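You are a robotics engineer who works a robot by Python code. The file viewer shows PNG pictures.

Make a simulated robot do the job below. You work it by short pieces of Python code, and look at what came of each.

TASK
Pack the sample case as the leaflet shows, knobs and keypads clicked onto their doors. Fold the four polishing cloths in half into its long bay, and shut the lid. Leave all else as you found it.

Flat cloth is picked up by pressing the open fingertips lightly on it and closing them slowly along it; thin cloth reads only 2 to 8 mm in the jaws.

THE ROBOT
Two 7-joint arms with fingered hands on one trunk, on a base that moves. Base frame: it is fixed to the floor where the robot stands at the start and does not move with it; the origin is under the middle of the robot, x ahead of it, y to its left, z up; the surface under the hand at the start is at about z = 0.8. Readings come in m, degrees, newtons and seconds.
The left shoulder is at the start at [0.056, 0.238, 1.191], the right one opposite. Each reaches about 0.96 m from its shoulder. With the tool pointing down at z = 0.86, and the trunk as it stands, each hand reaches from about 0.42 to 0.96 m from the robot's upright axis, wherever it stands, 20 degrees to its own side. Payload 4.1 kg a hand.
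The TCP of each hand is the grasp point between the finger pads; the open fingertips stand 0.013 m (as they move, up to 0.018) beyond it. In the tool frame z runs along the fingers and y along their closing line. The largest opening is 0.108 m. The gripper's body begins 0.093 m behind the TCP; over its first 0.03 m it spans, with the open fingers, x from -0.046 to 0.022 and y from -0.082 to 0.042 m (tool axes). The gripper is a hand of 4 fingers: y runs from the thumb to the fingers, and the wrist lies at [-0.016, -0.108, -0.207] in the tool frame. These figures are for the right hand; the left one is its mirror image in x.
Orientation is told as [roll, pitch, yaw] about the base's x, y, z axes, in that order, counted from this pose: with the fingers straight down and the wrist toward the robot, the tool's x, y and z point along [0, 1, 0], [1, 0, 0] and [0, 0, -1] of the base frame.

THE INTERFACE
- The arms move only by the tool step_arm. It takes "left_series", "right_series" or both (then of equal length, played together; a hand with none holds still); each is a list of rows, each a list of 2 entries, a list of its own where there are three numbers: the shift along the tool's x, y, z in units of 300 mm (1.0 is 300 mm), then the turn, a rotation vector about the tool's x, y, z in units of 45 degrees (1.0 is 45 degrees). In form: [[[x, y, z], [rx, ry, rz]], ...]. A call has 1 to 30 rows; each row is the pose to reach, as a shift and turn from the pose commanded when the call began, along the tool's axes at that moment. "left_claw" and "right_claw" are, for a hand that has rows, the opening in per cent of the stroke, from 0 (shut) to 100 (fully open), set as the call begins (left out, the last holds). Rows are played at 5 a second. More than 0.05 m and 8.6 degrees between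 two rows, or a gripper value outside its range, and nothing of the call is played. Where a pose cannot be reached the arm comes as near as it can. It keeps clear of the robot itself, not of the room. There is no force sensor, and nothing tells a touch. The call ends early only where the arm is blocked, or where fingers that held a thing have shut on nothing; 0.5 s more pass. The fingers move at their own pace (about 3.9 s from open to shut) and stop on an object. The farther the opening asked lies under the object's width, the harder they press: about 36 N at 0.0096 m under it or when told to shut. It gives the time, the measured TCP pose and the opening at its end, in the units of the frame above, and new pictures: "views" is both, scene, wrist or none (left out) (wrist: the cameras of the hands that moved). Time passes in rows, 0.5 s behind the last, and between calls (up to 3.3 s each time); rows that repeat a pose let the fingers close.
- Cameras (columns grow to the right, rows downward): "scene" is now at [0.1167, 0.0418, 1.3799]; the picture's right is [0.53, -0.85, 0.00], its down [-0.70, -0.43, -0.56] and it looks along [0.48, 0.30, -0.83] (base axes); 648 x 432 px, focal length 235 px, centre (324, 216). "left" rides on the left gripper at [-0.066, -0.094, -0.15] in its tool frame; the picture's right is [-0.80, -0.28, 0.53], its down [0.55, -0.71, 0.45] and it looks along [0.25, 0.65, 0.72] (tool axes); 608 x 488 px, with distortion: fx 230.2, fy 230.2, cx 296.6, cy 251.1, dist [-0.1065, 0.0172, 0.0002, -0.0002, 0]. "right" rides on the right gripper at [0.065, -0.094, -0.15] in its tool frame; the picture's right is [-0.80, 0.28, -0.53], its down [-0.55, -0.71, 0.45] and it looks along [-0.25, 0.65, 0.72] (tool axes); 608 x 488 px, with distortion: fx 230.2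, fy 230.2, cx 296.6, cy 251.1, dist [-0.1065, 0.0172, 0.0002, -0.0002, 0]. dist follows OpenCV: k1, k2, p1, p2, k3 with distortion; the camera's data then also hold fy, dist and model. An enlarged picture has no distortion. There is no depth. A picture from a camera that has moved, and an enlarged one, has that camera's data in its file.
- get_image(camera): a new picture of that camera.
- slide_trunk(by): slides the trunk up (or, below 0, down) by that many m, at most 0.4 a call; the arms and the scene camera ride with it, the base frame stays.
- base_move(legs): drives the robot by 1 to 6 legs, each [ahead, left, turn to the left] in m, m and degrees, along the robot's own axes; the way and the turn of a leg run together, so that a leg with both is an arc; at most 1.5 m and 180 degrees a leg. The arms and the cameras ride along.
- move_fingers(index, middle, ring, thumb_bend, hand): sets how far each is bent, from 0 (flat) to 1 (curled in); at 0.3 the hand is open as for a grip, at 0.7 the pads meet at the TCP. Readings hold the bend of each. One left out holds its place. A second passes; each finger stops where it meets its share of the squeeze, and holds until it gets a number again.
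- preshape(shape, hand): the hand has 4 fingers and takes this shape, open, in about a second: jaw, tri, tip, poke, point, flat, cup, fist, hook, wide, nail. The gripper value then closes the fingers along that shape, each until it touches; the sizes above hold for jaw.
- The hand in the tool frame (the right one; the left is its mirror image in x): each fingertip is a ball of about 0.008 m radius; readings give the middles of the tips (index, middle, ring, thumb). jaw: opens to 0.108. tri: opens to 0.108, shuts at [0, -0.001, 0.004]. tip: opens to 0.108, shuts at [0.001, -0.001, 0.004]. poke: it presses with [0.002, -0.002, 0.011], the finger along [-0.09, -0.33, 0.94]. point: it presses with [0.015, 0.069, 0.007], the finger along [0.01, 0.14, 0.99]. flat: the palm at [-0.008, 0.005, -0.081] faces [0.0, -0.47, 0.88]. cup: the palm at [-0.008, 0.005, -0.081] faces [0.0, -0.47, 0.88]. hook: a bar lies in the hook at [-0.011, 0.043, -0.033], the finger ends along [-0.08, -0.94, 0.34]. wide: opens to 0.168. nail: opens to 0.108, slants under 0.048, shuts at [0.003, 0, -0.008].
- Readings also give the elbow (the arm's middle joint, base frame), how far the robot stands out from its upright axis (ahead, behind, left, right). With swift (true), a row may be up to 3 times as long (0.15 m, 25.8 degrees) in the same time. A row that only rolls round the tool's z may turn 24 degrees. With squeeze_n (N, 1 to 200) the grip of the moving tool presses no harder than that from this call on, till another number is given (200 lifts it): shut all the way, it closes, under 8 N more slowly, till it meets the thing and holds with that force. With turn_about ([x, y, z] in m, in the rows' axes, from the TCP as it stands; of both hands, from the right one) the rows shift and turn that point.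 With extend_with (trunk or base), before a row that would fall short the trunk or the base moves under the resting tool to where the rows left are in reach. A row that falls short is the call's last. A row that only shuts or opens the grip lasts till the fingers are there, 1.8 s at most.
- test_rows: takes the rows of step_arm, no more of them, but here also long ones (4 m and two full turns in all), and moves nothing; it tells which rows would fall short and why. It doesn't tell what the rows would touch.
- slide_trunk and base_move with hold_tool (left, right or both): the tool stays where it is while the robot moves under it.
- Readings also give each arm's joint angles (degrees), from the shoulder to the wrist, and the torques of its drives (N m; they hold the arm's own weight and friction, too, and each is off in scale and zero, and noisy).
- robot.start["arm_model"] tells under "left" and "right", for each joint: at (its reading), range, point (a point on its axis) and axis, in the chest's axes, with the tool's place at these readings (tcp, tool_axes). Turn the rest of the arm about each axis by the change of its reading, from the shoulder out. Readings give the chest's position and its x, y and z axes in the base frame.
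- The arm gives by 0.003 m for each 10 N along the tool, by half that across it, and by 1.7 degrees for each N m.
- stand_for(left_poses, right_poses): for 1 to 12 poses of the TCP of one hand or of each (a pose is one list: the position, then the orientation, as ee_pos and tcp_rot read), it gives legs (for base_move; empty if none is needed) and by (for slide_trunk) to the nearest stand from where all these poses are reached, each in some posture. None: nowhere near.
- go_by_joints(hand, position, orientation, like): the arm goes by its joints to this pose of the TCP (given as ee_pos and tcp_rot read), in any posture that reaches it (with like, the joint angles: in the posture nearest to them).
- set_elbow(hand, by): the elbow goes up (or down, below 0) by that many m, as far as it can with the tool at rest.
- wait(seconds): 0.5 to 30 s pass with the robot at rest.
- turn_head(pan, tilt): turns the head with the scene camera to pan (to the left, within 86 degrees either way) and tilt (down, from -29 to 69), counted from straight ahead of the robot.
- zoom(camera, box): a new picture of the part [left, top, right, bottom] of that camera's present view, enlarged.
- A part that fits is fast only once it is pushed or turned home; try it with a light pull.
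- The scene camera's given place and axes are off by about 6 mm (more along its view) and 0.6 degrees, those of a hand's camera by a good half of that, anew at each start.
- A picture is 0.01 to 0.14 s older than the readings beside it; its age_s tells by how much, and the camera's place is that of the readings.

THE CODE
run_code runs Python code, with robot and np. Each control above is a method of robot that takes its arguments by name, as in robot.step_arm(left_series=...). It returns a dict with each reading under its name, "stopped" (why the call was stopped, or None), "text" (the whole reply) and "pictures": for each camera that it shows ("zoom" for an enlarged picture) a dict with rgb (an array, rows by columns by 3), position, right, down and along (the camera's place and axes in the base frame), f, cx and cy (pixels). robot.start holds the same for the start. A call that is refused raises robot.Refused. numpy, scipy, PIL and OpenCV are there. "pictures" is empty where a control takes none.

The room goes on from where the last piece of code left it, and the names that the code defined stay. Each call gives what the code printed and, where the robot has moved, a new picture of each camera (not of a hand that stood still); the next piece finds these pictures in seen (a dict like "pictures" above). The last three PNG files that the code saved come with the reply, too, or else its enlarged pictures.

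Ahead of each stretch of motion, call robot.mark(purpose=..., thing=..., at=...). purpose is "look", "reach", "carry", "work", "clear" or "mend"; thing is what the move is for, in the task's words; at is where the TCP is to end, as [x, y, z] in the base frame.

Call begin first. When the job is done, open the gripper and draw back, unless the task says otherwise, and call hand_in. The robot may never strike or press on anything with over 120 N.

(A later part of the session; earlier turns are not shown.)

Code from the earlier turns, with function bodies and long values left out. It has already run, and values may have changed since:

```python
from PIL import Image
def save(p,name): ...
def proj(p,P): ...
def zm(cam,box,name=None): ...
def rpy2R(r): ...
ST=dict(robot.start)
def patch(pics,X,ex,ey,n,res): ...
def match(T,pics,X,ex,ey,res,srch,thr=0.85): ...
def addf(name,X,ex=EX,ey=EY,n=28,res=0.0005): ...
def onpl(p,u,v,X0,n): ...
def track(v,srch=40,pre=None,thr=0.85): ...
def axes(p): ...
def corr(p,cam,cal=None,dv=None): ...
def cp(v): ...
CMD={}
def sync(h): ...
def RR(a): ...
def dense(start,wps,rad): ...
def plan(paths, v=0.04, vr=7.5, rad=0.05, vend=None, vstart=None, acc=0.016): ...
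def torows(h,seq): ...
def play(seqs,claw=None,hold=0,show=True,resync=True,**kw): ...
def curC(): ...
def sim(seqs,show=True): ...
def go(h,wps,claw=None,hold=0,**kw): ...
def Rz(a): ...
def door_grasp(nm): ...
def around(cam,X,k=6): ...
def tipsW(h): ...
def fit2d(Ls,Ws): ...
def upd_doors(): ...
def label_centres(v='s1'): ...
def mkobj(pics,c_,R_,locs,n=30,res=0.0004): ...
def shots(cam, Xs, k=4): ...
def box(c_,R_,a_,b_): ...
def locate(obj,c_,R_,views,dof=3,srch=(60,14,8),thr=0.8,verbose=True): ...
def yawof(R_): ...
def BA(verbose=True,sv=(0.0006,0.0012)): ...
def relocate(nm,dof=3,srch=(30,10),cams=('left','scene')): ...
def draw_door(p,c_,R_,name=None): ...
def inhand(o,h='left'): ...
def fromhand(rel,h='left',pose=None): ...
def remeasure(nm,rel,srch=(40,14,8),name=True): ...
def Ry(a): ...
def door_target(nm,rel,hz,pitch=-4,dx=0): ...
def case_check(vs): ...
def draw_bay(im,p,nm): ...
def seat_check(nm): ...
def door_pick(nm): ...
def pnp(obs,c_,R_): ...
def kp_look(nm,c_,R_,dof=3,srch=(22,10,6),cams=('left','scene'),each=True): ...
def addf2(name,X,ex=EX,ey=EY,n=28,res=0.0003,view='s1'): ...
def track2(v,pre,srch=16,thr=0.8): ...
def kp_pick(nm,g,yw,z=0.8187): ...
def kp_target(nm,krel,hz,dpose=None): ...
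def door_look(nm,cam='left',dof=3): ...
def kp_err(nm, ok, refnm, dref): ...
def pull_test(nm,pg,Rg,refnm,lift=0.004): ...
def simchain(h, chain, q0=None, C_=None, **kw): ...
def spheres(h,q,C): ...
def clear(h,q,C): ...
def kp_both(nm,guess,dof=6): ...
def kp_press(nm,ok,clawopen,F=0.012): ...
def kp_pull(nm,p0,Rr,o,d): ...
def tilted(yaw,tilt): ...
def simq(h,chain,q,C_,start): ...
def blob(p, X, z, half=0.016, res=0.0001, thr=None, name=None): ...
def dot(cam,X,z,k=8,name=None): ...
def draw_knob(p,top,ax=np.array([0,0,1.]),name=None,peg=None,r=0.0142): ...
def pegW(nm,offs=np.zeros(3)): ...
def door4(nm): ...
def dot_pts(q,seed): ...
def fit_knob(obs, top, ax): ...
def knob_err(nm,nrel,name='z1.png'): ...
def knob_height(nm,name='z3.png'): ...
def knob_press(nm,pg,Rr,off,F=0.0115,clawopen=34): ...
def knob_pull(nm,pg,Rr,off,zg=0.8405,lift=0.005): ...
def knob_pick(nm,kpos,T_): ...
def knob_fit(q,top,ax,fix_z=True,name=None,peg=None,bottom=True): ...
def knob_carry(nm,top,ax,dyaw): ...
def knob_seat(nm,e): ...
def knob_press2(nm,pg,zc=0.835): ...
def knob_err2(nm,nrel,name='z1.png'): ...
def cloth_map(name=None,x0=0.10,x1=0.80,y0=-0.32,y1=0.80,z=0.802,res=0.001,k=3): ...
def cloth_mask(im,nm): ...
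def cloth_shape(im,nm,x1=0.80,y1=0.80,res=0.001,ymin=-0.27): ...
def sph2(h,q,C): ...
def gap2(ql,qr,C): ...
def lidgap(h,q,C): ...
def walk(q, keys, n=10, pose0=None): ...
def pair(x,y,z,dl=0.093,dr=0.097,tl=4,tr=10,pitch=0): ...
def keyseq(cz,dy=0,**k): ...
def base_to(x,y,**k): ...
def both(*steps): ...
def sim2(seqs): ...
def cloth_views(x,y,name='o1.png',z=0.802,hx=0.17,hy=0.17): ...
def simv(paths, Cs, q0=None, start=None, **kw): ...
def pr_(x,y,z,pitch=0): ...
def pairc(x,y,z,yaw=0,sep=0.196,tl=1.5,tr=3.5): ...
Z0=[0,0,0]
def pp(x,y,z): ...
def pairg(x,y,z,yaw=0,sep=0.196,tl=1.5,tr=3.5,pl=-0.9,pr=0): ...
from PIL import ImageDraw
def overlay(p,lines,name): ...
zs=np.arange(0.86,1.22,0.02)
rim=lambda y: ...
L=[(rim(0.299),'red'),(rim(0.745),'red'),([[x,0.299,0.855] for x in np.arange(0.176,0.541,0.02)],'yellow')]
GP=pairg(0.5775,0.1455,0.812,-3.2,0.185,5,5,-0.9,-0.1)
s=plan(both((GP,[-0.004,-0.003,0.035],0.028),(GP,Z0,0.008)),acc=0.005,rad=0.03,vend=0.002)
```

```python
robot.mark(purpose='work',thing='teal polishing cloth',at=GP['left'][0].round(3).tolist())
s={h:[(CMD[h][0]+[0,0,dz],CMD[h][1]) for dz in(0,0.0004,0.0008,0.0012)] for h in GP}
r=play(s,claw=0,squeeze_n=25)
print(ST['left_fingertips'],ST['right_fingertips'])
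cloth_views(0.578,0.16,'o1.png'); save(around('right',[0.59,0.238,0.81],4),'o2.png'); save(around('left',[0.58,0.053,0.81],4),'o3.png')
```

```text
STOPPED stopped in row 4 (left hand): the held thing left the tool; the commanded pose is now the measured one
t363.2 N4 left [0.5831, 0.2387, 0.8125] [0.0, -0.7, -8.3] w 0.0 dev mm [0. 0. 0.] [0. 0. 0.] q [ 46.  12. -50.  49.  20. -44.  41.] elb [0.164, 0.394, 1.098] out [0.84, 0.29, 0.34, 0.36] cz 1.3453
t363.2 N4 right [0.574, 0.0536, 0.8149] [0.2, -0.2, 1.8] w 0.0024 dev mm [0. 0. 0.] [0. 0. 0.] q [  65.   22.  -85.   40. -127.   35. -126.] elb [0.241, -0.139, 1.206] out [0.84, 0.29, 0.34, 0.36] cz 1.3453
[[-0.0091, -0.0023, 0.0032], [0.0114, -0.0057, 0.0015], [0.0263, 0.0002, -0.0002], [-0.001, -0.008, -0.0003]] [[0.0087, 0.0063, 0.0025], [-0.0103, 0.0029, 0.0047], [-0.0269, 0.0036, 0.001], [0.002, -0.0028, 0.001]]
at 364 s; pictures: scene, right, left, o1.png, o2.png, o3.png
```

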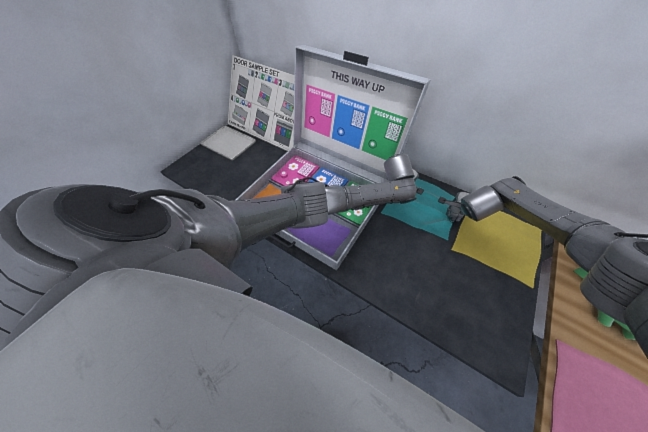

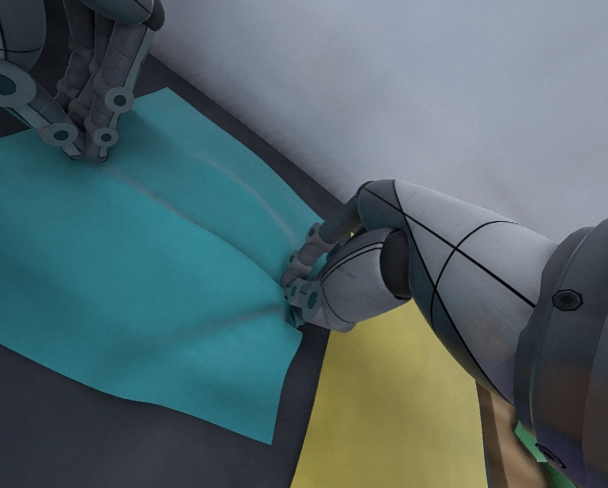

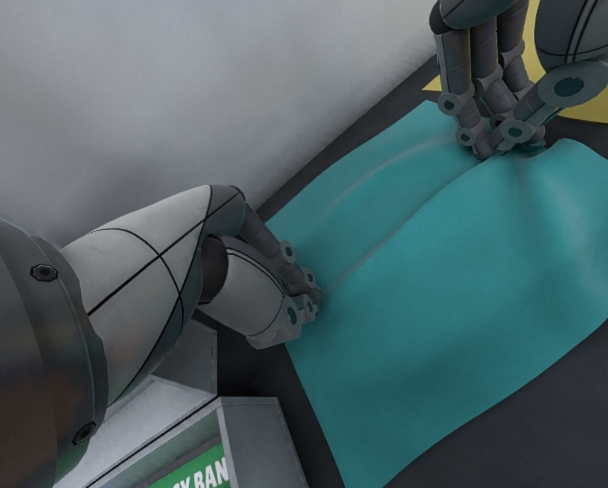

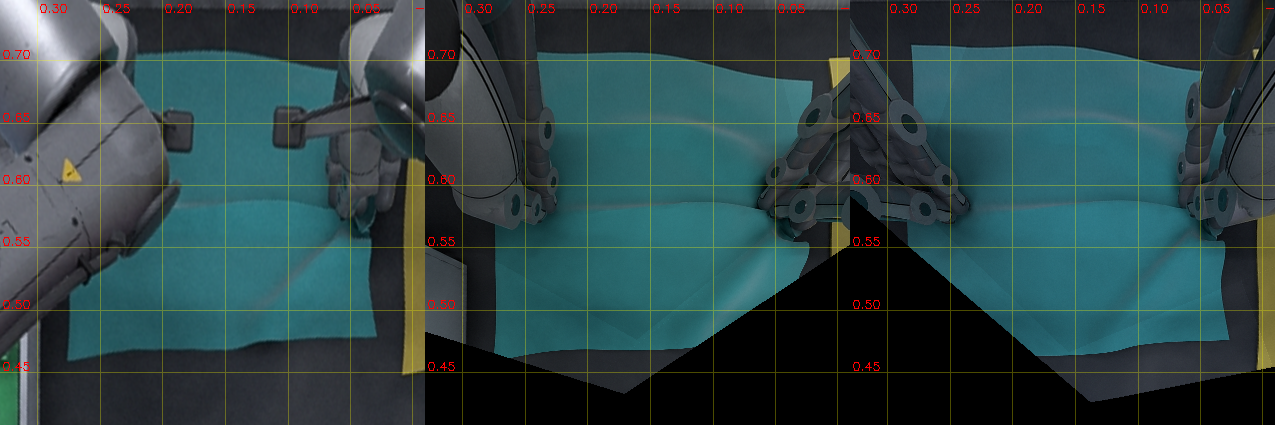

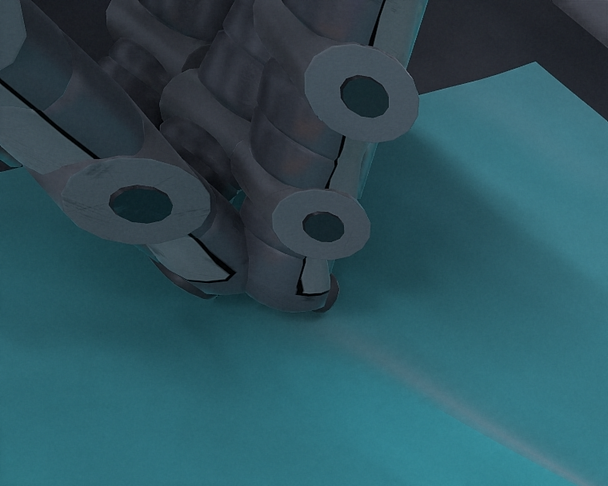

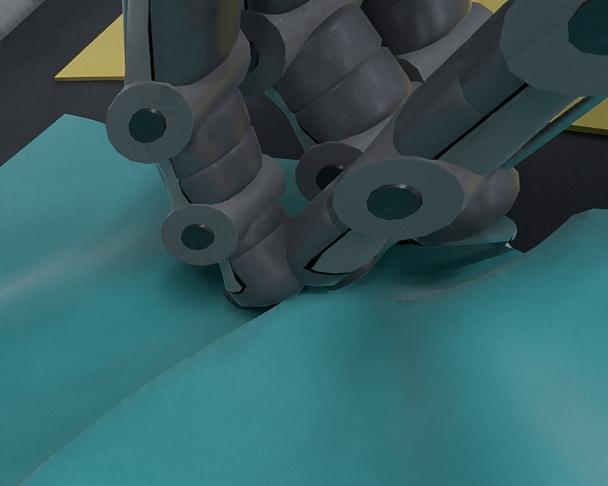

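```python
save(zm('right',[240,240,360,336]),'o1.png'); save(zm('left',[440,100,600,228]),'o2.png'); save(zm('scene',[370,160,480,250]),'o3.png')
print(ST['left_bend'],ST['right_bend'])
print(robot.start.keys())
print(robot.start['text'][:3000])
```

```text
[0.71, 0.73, 0.72, 0.65] [0.71, 0.71, 0.71, 0.69]
dict_keys(['stopped', 'text', 'time', 'left_ee_pos', 'left_tcp_rot', 'left_gripper_width', 'left_shape', 'left_bend', 'left_fingertips', 'left_joint angles', 'left_joint torques', 'left_elbow', 'right_ee_pos', 'right_tcp_rot', 'right_gripper_width', 'right_shape', 'right_bend', 'right_fingertips', 'right_joint angles', 'right_joint torques', 'right_elbow', 'trunk travel left (down, up)', 'robot x, y, heading', 'stands out', 'chest position', 'chest axes', 'head pan, tilt', 'pictures', 'arm_model'])
time: 0.0
left_ee_pos: [0.1988, 0.6392, 0.9538]
left_tcp_rot: [-0.1, 0.0, 0.0]
left_gripper_width: 0.1076
left_shape: jaw
left_bend: [0.3, 0.3, 0.3, 0.3]
left_fingertips: [[-0.009, 0.0613, 0.004], [0.0105, 0.0611, 0.0039], [0.028, 0.0621, -0.0009], [0.0069, -0.0605, 0.0024]]
left_joint angles: [-40.5, 40.3, 67.9, 131.2, 83.1, -89.1, -12.9]
left_joint torques: [-5.6, 16.02, 7.53, 3.83, -0.61, 0.88, 0.12]
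left_elbow: [-0.156, 0.486, 0.988]
right_ee_pos: [0.5619, 0.0072, 1.0326]
right_tcp_rot: [-0.1, 0.1, 0.0]
right_gripper_width: 0.1079
right_shape: jaw
right_bend: [0.3, 0.3, 0.3, 0.3]
right_fingertips: [[0.0086, 0.0612, 0.0041], [-0.0098, 0.0624, 0.0037], [-0.0277, 0.0623, 0.0002], [-0.0063, -0.0611, 0.002]]
right_joint angles: [99.0, 41.4, -79.2, 107.9, -113.5, 82.5, -89.8]
right_joint torques: [19.33, 8.31, 8.46, -1.44, 0.54, 0.18, -0.27]
right_elbow: [0.448, -0.337, 1.308]
trunk travel left (down, up): [-0.693, 0.247]
robot x, y, heading: [-0.0042, 0.0017, 0.1]
stands out: [0.64, 0.29, 0.7, 0.4]
chest position: [0.0024, 0.0021, 1.1857]
chest axes: [[1.0, 0.0, -0.0021], [0.0, 1.0, -0.0018], [0.0021, 0.0018, 1.0]]
head pan, tilt: [31.7, 55.5]
at 364 s; pictures: o1.png, o2.png, o3.png
```

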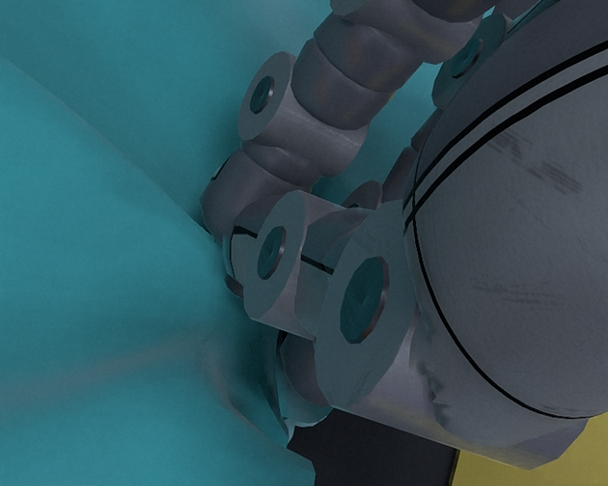

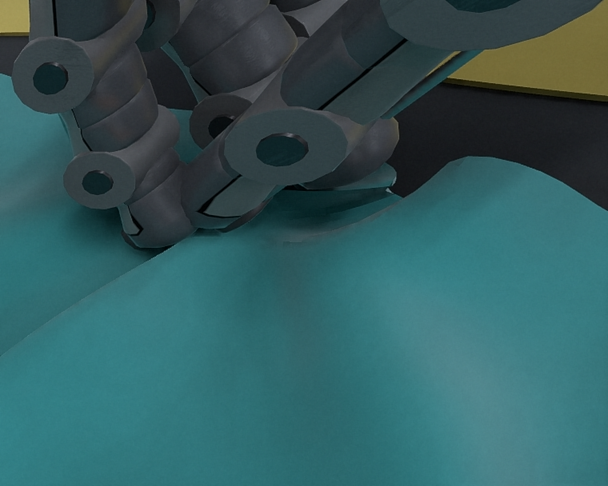

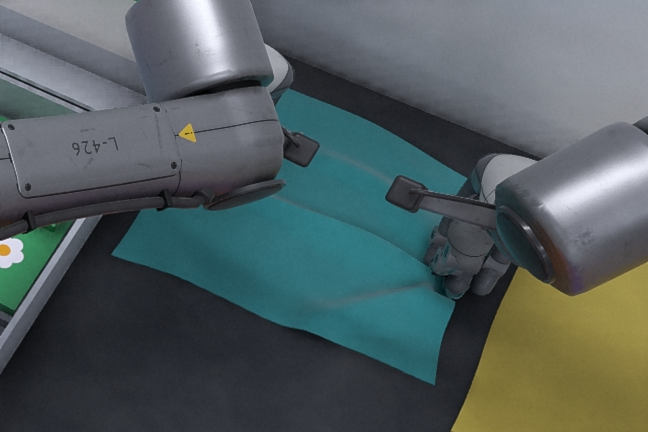

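```python
robot.mark(purpose='mend',thing='teal polishing cloth',at=[0.583,0.238,0.838])
s=plan({h:[(np.r_[CMD[h][0][:2],0.838],CMD[h][1])] for h in GP},v=0.008,acc=0.003,vstart=0.004)
r=play(s)
print(ST['left_fingertips'],ST['right_fingertips'])
cloth_views(0.578,0.16,'o1.png'); save(around('right',[0.59,0.238,0.81],3),'o2.png'); save(around('left',[0.58,0.053,0.81],3),'o3.png')
```

```text
t366.1 N4 left [0.5831, 0.2392, 0.8383] [0.0, -0.7, -8.3] w 0.0 dev mm [0.  0.5 0.3] [ 0.  0. -0.] q [ 46.  14. -48.  56.  20. -49.  41.] elb [0.164, 0.408, 1.1] out [0.84, 0.29, 0.36, 0.37] cz 1.3453
t366.1 N4 right [0.5723, 0.0535, 0.8376] [0.1, -0.2, 1.8] w 0.0025 dev mm [-1.7 -0.1 -0.4] [-0.1 -0.  -0. ] q [  67.   24.  -86.   46. -128.   38. -122.] elb [0.246, -0.154, 1.223] out [0.84, 0.29, 0.36, 0.37] cz 1.3453
[[-0.0091, 0.0031, 0.0046], [0.0086, 0.0026, 0.005], [0.0267, 0.0043, 0.0006], [-0.0011, -0.0099, 0.0034]] [[0.0088, 0.0099, 0.0046], [-0.0104, -0.0021, 0.0012], [-0.0266, 0.0045, 0.0011], [0.0033, -0.001, -0.0011]]
at 366 s; pictures: scene, right, left, o1.png, o2.png, o3.png
```

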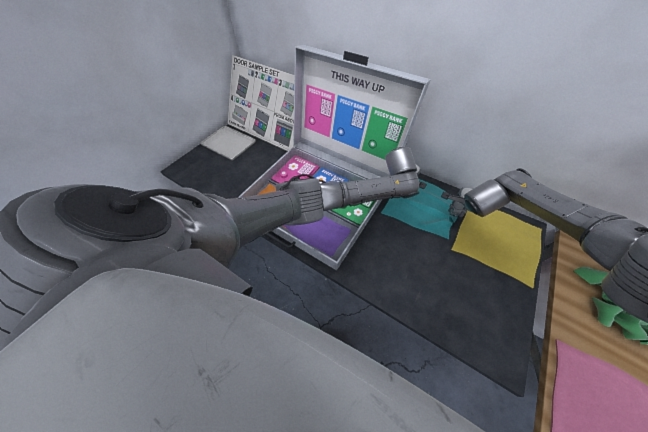

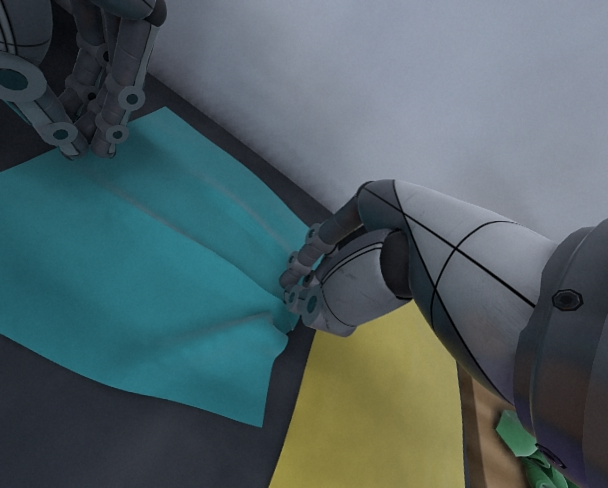

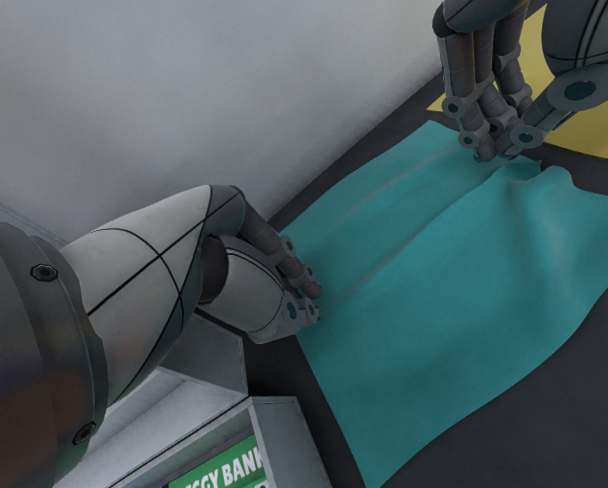

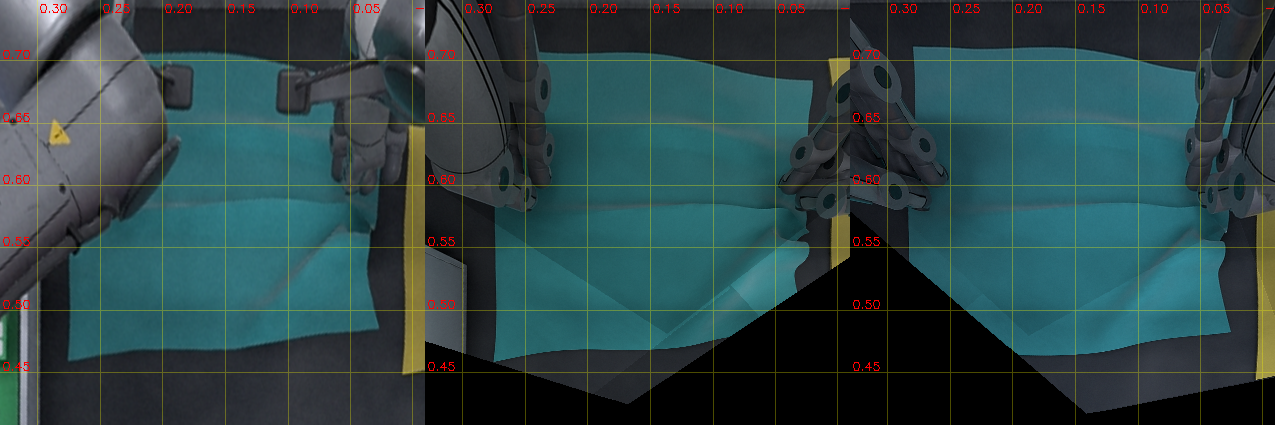

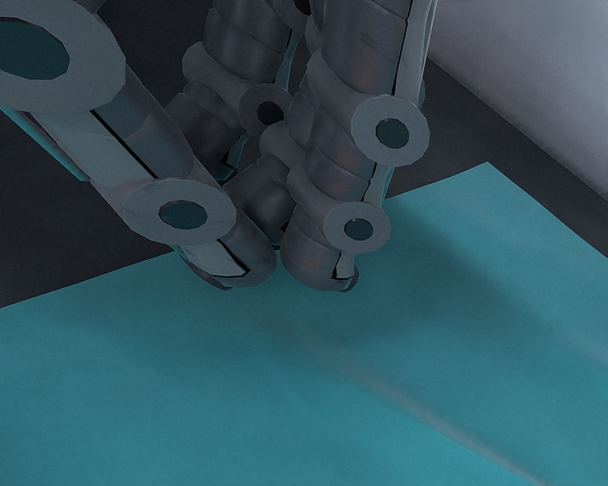

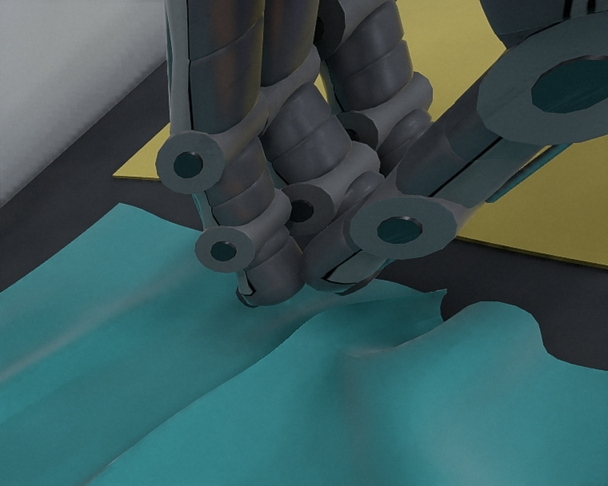

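```python
RRt=rpy2R([0,0,1.8]); RLt=rpy2R([0,-0.5,-8.2])
robot.mark(purpose='mend',thing='teal polishing cloth',at=[0.577,0.056,0.8113])
s=plan({'right':[([0.577,0.056,0.835],RRt,0.003),([0.577,0.056,0.8113],RRt,0.005)],'left':[([0.582,0.24,0.838],RLt,0.003),([0.582,0.24,0.836],RLt,0.005)]},acc=0.003,rad=0.005,vstart=0.002,vend=0.002)
print(len(s['left']))
if sim2(s): r=play(s,claw={'right':36,'left':50},hold=1)
print(ST['left_fingertips'],ST['right_fingertips'])
cloth_views(0.578,0.16,'o1.png'); save(around('right',[0.577,0.056,0.81],3),'o2.png'); save(around('left',[0.58,0.053,0.81],3),'o3.png')
```

```text
7
sim N 7 L [ 46.  14. -48.  54.  20. -48.  40.] 37 R [  65.   20.  -85.   37. -125.   34. -128.] 35 gap 0.027 lid 0.005
every row is in reach
left fingertips at the last pose, as now bent (base frame): [[0.583, 0.231, 0.832], [0.585, 0.249, 0.831], [0.589, 0.267, 0.836], [0.571, 0.241, 0.833]]
right fingertips at the last pose, as now bent (base frame): [[0.586, 0.065, 0.806], [0.574, 0.046, 0.81], [0.581, 0.029, 0.81], [0.575, 0.059, 0.812]]
t368.2 N8 right [0.5765, 0.0562, 0.8138] [0.1, -0.1, 1.8] w 0.0389 dev mm [-0.5  0.2  2.5] [ 0.1 -0.1  0. ] q [  65.   20.  -85.   38. -126.   34. -127.] elb [0.241, -0.132, 1.204] out [0.86, 0.29, 0.36, 0.35] cz 1.3453
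t368.2 N8 left [0.5819, 0.2405, 0.8364] [0.0, -0.7, -8.3] w 0.0514 dev mm [-0.1  0.5  0.4] [-0.  -0.2 -0.1] q [ 46.  14. -48.  55.  20. -48.  41.] elb [0.163, 0.408, 1.099] out [0.86, 0.29, 0.36, 0.35] cz 1.3453
[[-0.0089, 0.0331, 0.0034], [0.009, 0.0344, 0.0034], [0.0277, 0.0348, -0.0002], [0.0032, -0.0344, 0.0028]] [[0.0085, 0.0271, 0.0038], [-0.0091, 0.027, 0.0037], [-0.0282, 0.028, 0.0003], [-0.0023, -0.0284, 0.0024]]
at 368 s; pictures: scene, right, left, o1.png, o2.png, o3.png
```

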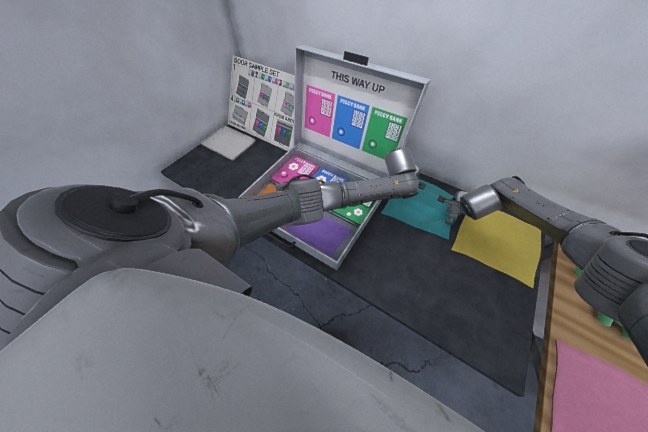

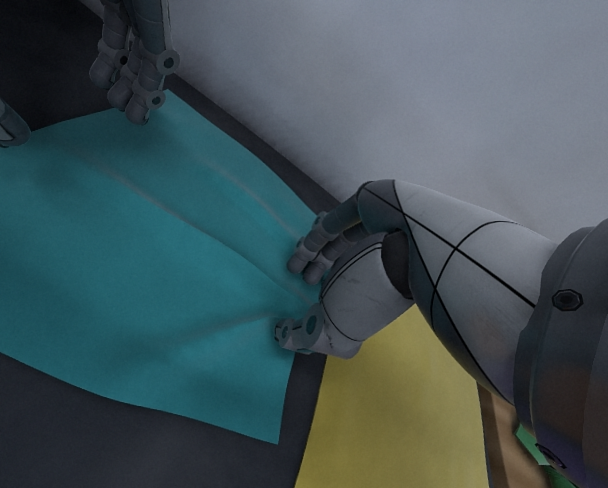

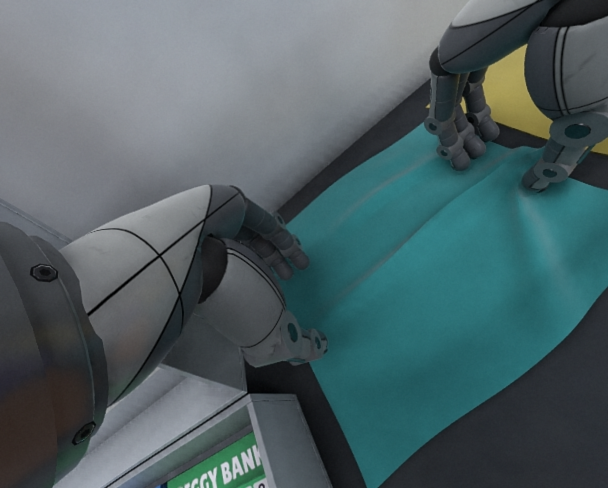

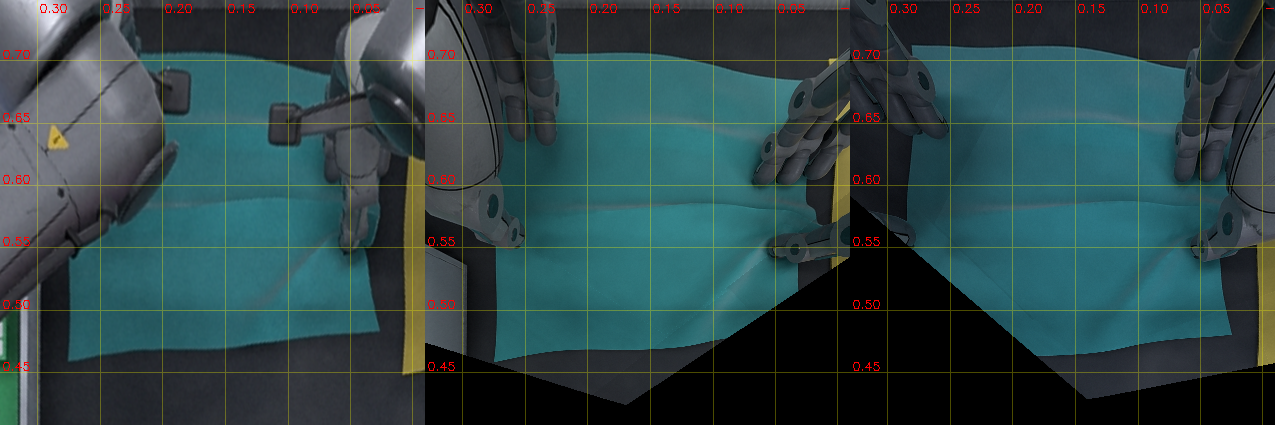

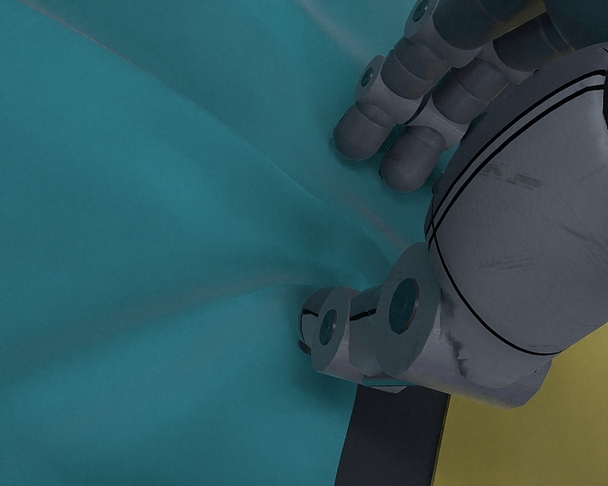

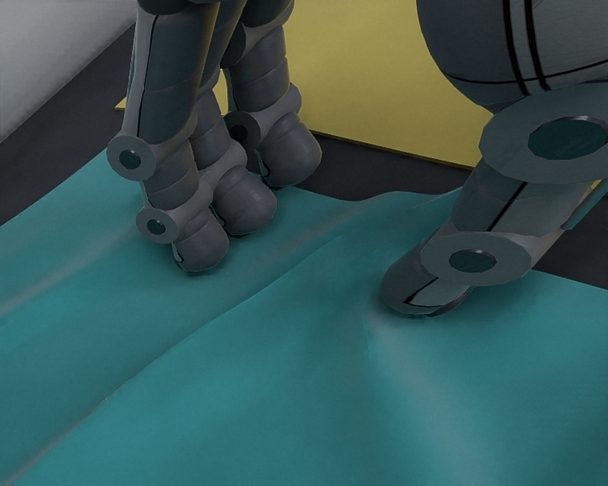

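```python
r=play({'right':[CMD['right']]*3},claw=0,squeeze_n=25)
print(ST['right_fingertips'],ST['right_bend'])
cloth_views(0.578,0.16,'o1.png'); save(around('right',[0.585,0.24,0.81],3),'o2.png'); save(around('left',[0.58,0.053,0.81],3),'o3.png')
```

```text
t370.7 N3 right [0.5775, 0.0562, 0.8134] [-0.1, -0.1, 1.8] w 0.0077 dev mm [0.5 0.2 2.1] [-0.1 -0.1 -0. ] q [  65.   20.  -85.   38. -126.   34. -127.] elb [0.241, -0.131, 1.204] out [0.86, 0.29, 0.36, 0.35] cz 1.3453
[[0.007, 0.0081, 0.003], [-0.0098, 0.0064, 0.0034], [-0.0271, 0.0051, -0.0013], [0.0007, -0.0074, 0.0]] [0.71, 0.7, 0.71, 0.65]
at 373 s; pictures: scene, right, o1.png, o2.png, o3.png
```

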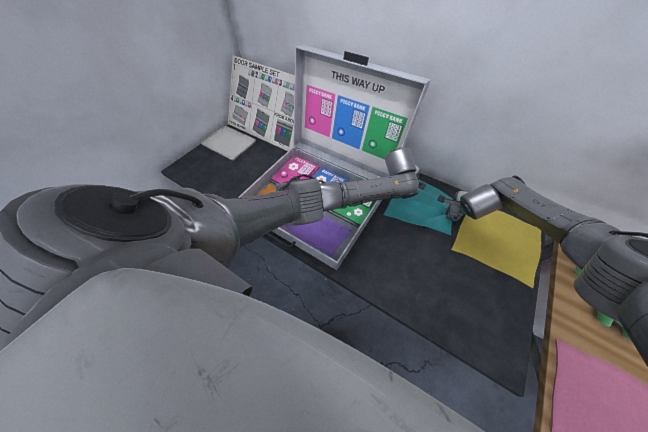

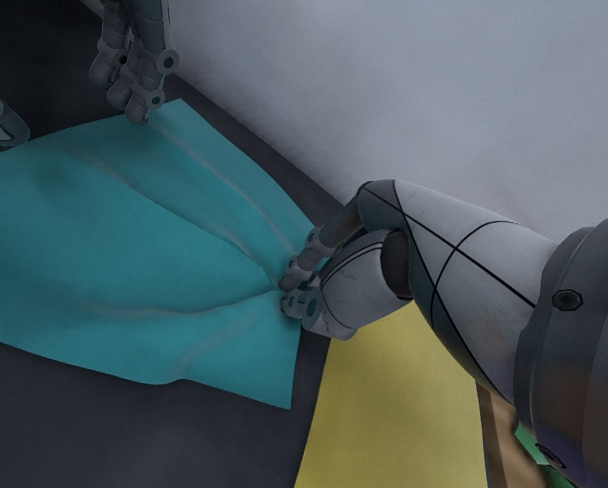

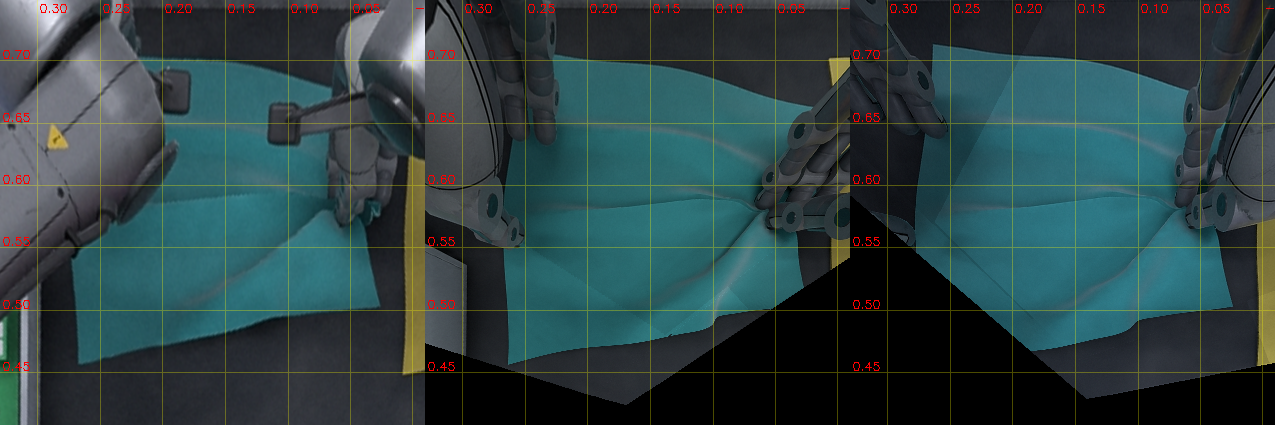

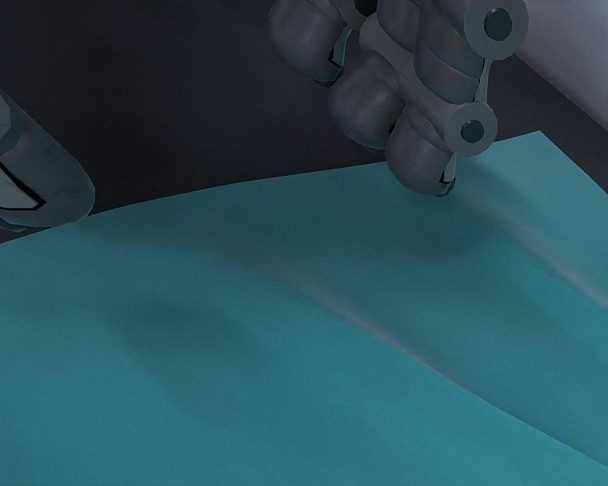

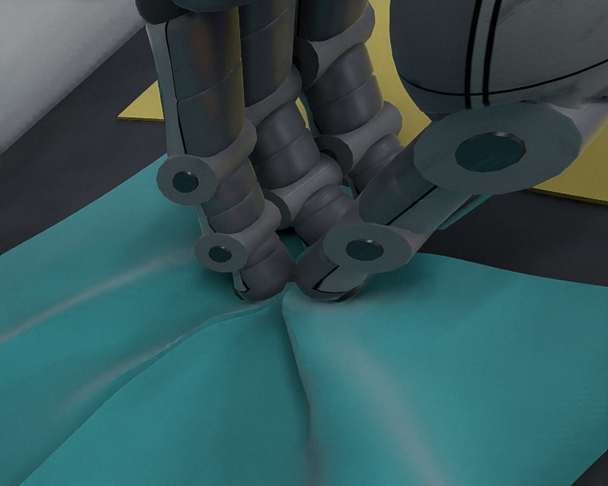

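```python
robot.mark(purpose='mend',thing='teal polishing cloth',at=[0.577,0.056,0.852])
r=go('right',[([0.577,0.056,0.852],RRt)],v=0.01,acc=0.003,vstart=0.003)
print(ST['right_fingertips'],ST['right_bend'])
cloth_views(0.578,0.16,'o1.png'); save(around('right',[0.585,0.24,0.81],3),'o2.png'); save(around('left',[0.58,0.053,0.84],3),'o3.png')
```

```text
t374.3 N6 right [0.576, 0.0561, 0.8517] [0.0, 0.0, 1.7] w 0.0 dev mm [-1.   0.1 -0.3] [ 0.   0.  -0.1] q [  68.   25.  -86.   47. -126.   39. -123.] elb [0.249, -0.154, 1.232] out [0.86, 0.29, 0.36, 0.37] cz 1.3453
[[0.0079, 0.0059, 0.004], [-0.0131, 0.0016, 0.0055], [-0.0266, 0.0, 0.0], [0.0008, -0.0077, 0.0026]] [0.7, 0.71, 0.72, 0.69]
at 374 s; pictures: scene, right, o1.png, o2.png, o3.png
```

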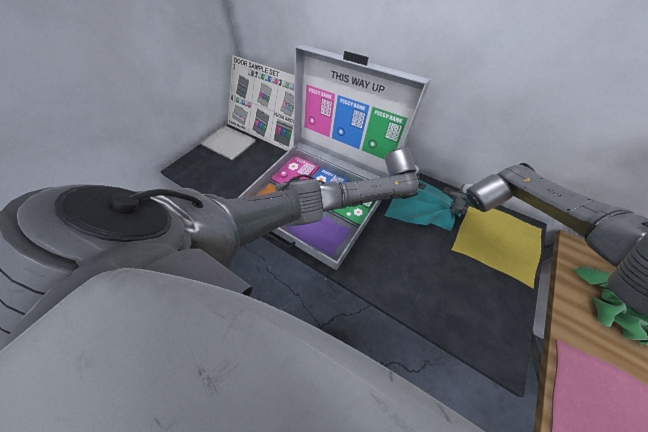

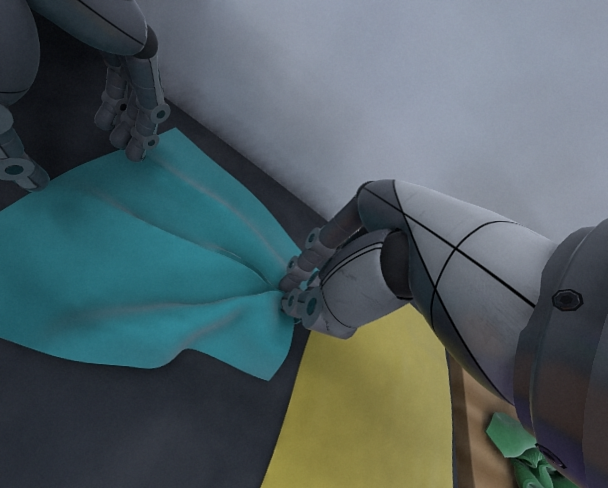

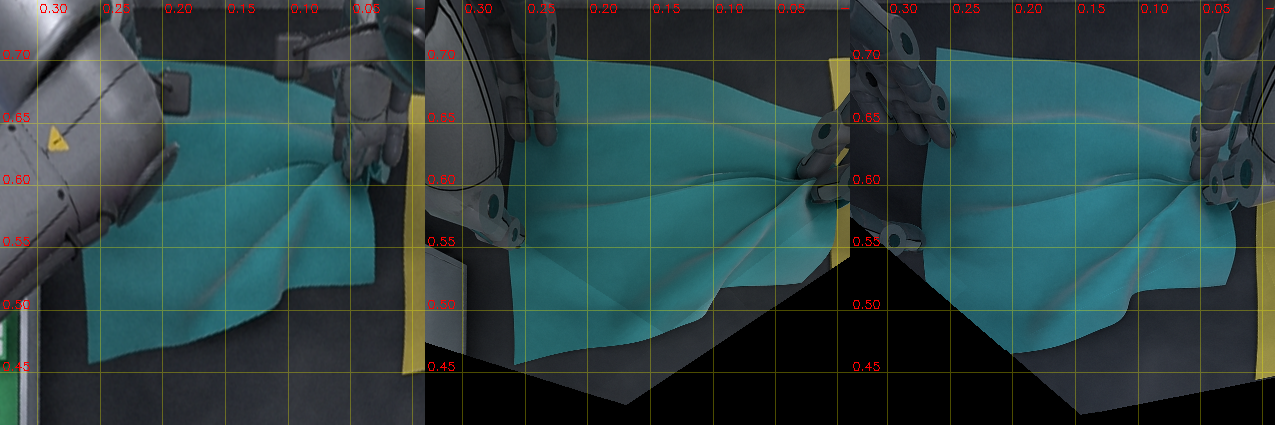

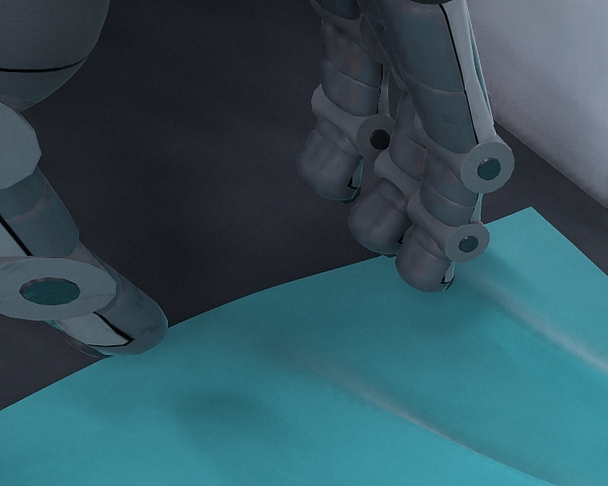

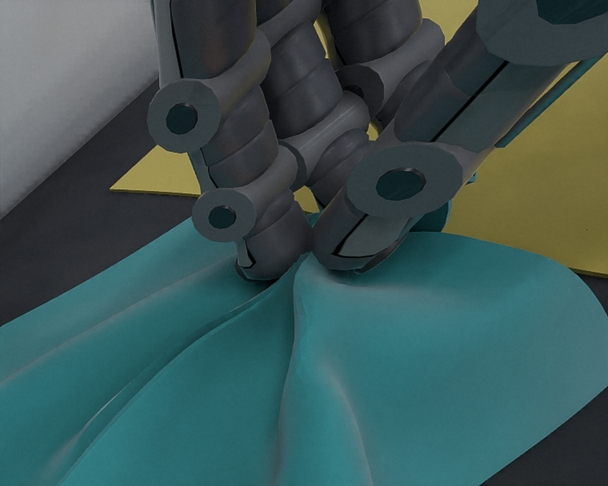

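```python
RLt=rpy2R([0,-0.5,-8.2])
robot.mark(purpose='mend',thing='teal polishing cloth',at=[0.579,0.2375,0.8113])
s=plan({'left':[([0.579,0.2375,0.8113],RLt,0.007)]},acc=0.003,vstart=0.003,vend=0.002)
r=play(s,claw=54,hold=1)
print(ST['left_fingertips'])
cloth_views(0.578,0.16,'o1.png'); save(around('right',[0.585,0.24,0.81],3),'o2.png'); save(around('left',[0.58,0.235,0.805],3),'o3.png')
```

```text
t376.1 N6 left [0.5792, 0.2381, 0.8136] [0.1, -0.5, -8.3] w 0.0575 dev mm [0.2 0.6 2.3] [ 0.1 -0.  -0.1] q [ 45.  12. -49.  51.  19. -45.  41.] elb [0.161, 0.397, 1.095] out [0.86, 0.29, 0.34, 0.37] cz 1.3453
[[-0.0077, 0.0357, 0.0033], [0.0094, 0.0371, 0.0038], [0.0266, 0.0369, -0.0006], [0.0038, -0.0365, 0.0029]]
at 376 s; pictures: scene, left, o1.png, o2.png, o3.png
```

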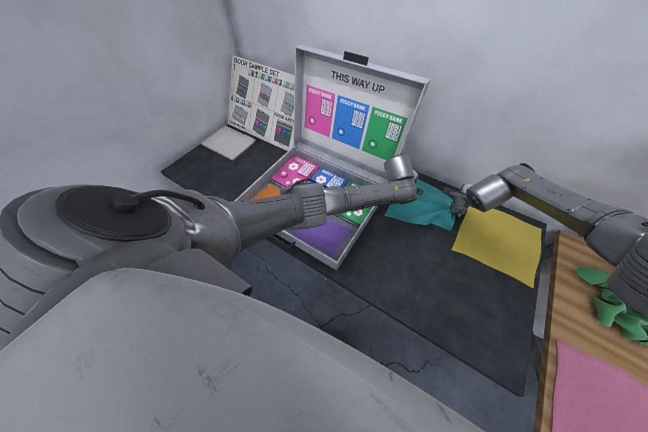

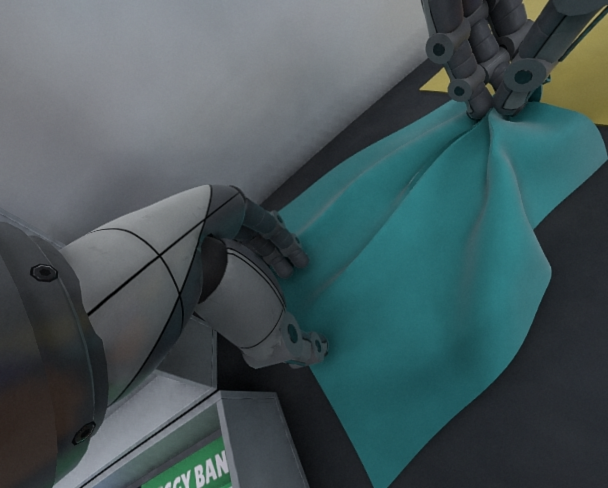

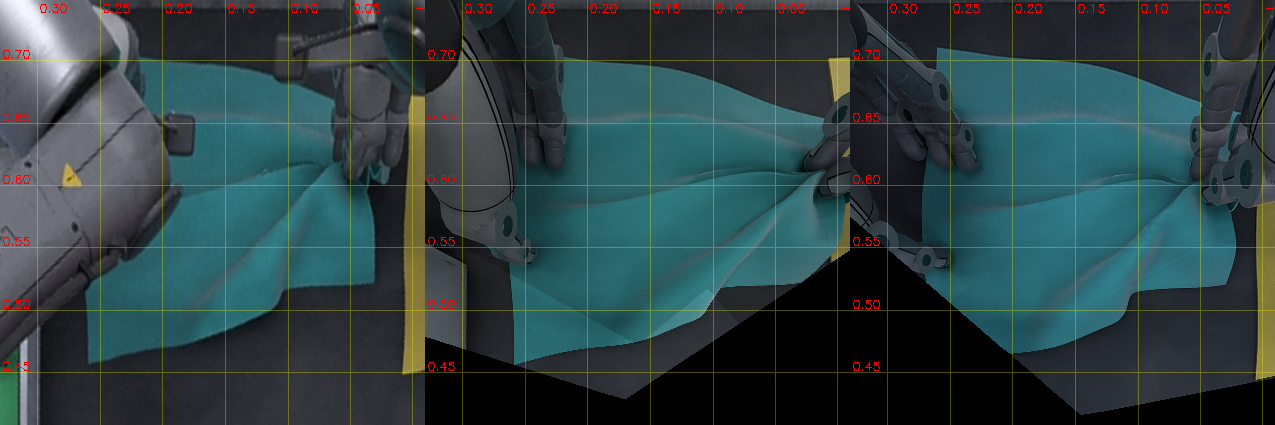

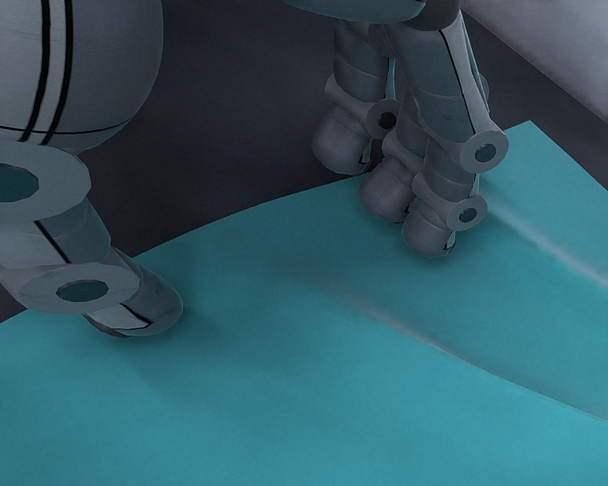

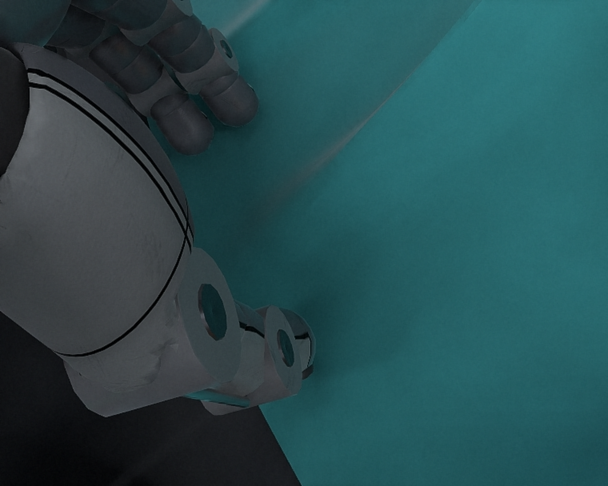

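```python
r=play({'left':[CMD['left']]*4},claw=0,squeeze_n=28)
print(ST['left_fingertips'],ST['left_bend'])
cloth_views(0.578,0.16,'o1.png'); save(around('right',[0.585,0.24,0.81],4),'o2.png'); save(around('left',[0.58,0.235,0.805],4),'o3.png')
```

```text
t379.6 N4 left [0.5792, 0.2377, 0.8121] [0.0, -0.7, -8.3] w 0.0073 dev mm [0.2 0.2 0.8] [-0.  -0.2 -0.1] q [ 45.  12. -49.  51.  19. -45.  41.] elb [0.16, 0.397, 1.0941] out [0.85, 0.29, 0.34, 0.37] cz 1.3453
[[-0.0151, 0.0043, 0.0034], [0.0102, 0.012, 0.0016], [0.0266, 0.0097, -0.0004], [-0.0029, 0.0003, -0.0009]] [0.71, 0.69, 0.69, 0.7]
at 380 s; pictures: scene, left, o1.png, o2.png, o3.png
```

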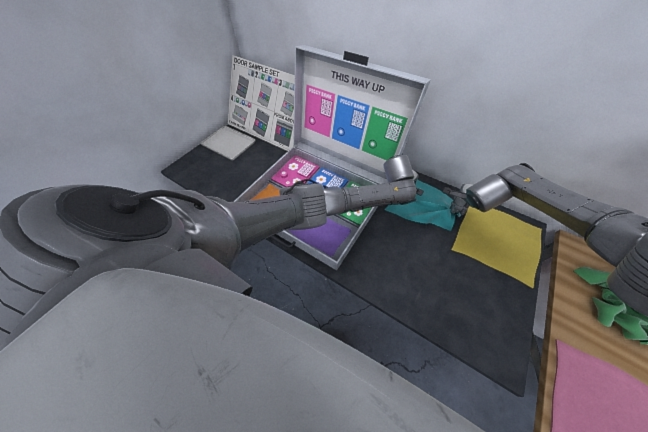

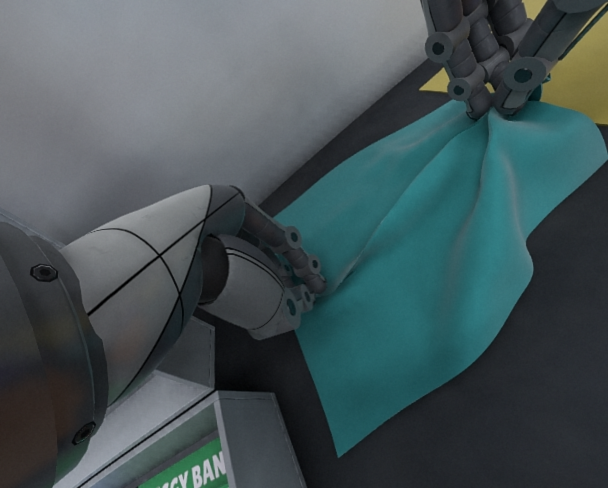

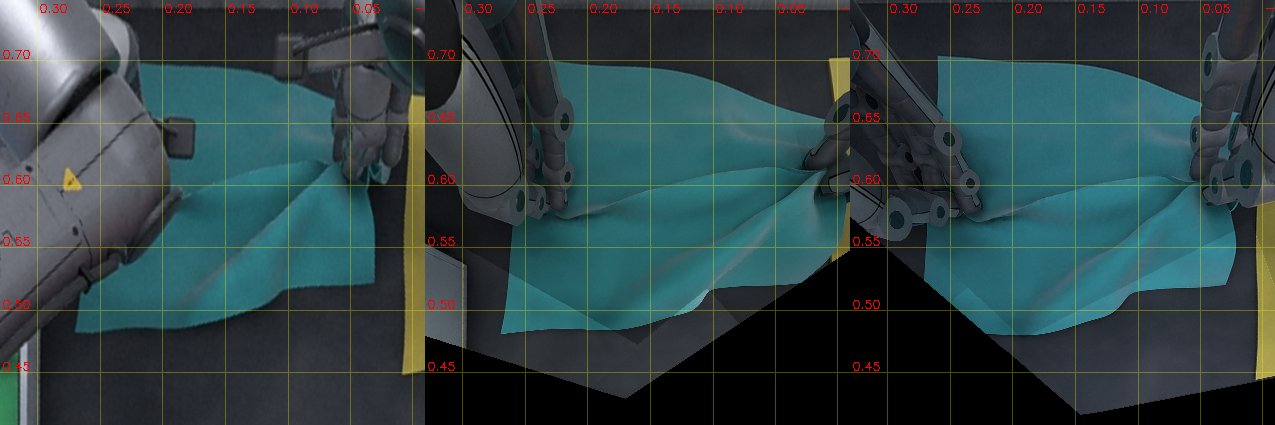

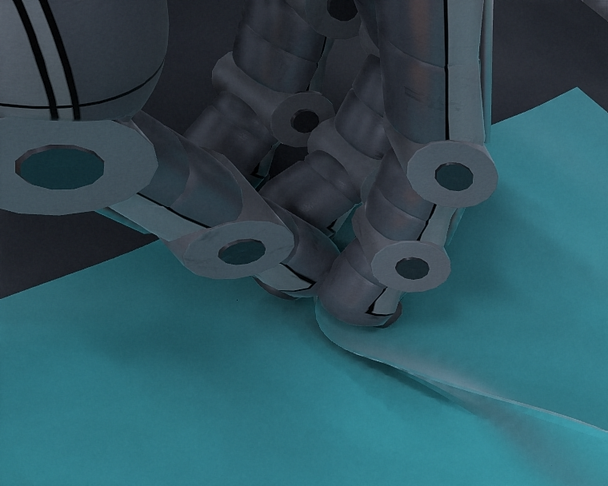

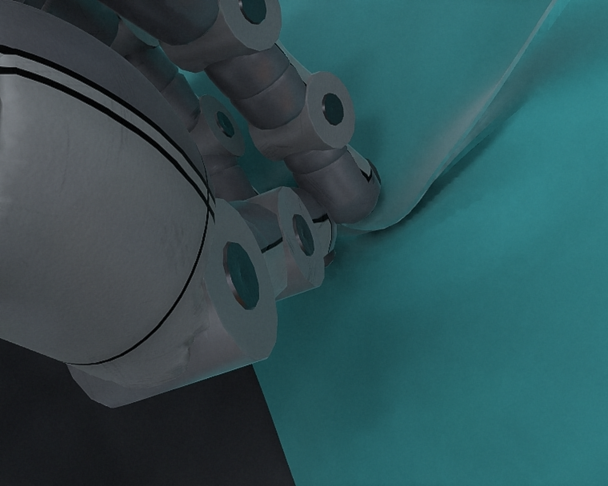

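```python
robot.mark(purpose='carry',thing='teal polishing cloth',at=[0.574,0.238,0.88])
RLa=rpy2R([0,0,-7]); RRa=rpy2R([0,0,2.5])
s=plan({'left':[([0.579,0.238,0.835],RLt,0.007),([0.574,0.238,0.88],RLa,0.012)],'right':[([0.576,0.054,0.858],RRt,0.007),([0.569,0.049,0.88],RRa,0.012)]},acc=0.003,vstart=0.003,rad=0.015)
if sim2(s): r=play(s)
print(ST['left_fingertips'],ST['right_fingertips'])
save(zm('right',[0,80,340,353]),'o1.png'); save(zm('left',[250,90,608,377]),'o2.png')
```

```text
sim N 9 L [ 45.  16. -46.  64.  20. -57.  42.] 35 R [  70.   29.  -86.   54. -126.   42. -121.] 38 gap 0.03 lid 0.007
every row is in reach
left fingertips at the last pose, as now bent (base frame): [[0.576, 0.224, 0.877], [0.585, 0.247, 0.879], [0.584, 0.264, 0.88], [0.573, 0.235, 0.881]]
right fingertips at the last pose, as now bent (base frame): [[0.574, 0.057, 0.876], [0.571, 0.036, 0.875], [0.569, 0.022, 0.88], [0.561, 0.05, 0.878]]
STOPPED stopped in row 6 (left hand): the held thing left the tool; the commanded pose is now the measured one
t381.3 N9 left [0.5771, 0.2383, 0.8513] [0.1, -0.7, -7.7] w 0.0 dev mm [0. 0. 0.] [0. 0. 0.] q [ 45.  15. -47.  60.  19. -52.  41.] elb [0.159, 0.415, 1.096] out [0.84, 0.29, 0.36, 0.39] cz 1.3453
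t381.3 N9 right [0.5715, 0.0522, 0.8661] [0.0, 0.0, 1.8] w 0.0 dev mm [0. 0. 0.] [0. 0. 0.] q [  69.   27.  -86.   52. -127.   41. -121.] elb [0.25, -0.167, 1.243] out [0.84, 0.29, 0.36, 0.39] cz 1.3453
[[-0.0128, 0.0063, 0.0044], [0.01, 0.0037, 0.0005], [0.0262, 0.004, 0.0005], [-0.0044, 0.0069, -0.0024]] [[0.0079, 0.0059, 0.004], [-0.0131, 0.0016, 0.0055], [-0.0266, 0.0, 0.0], [0.0008, -0.0077, 0.0026]]
at 381 s; pictures: scene, right, left, o1.png, o2.png
```

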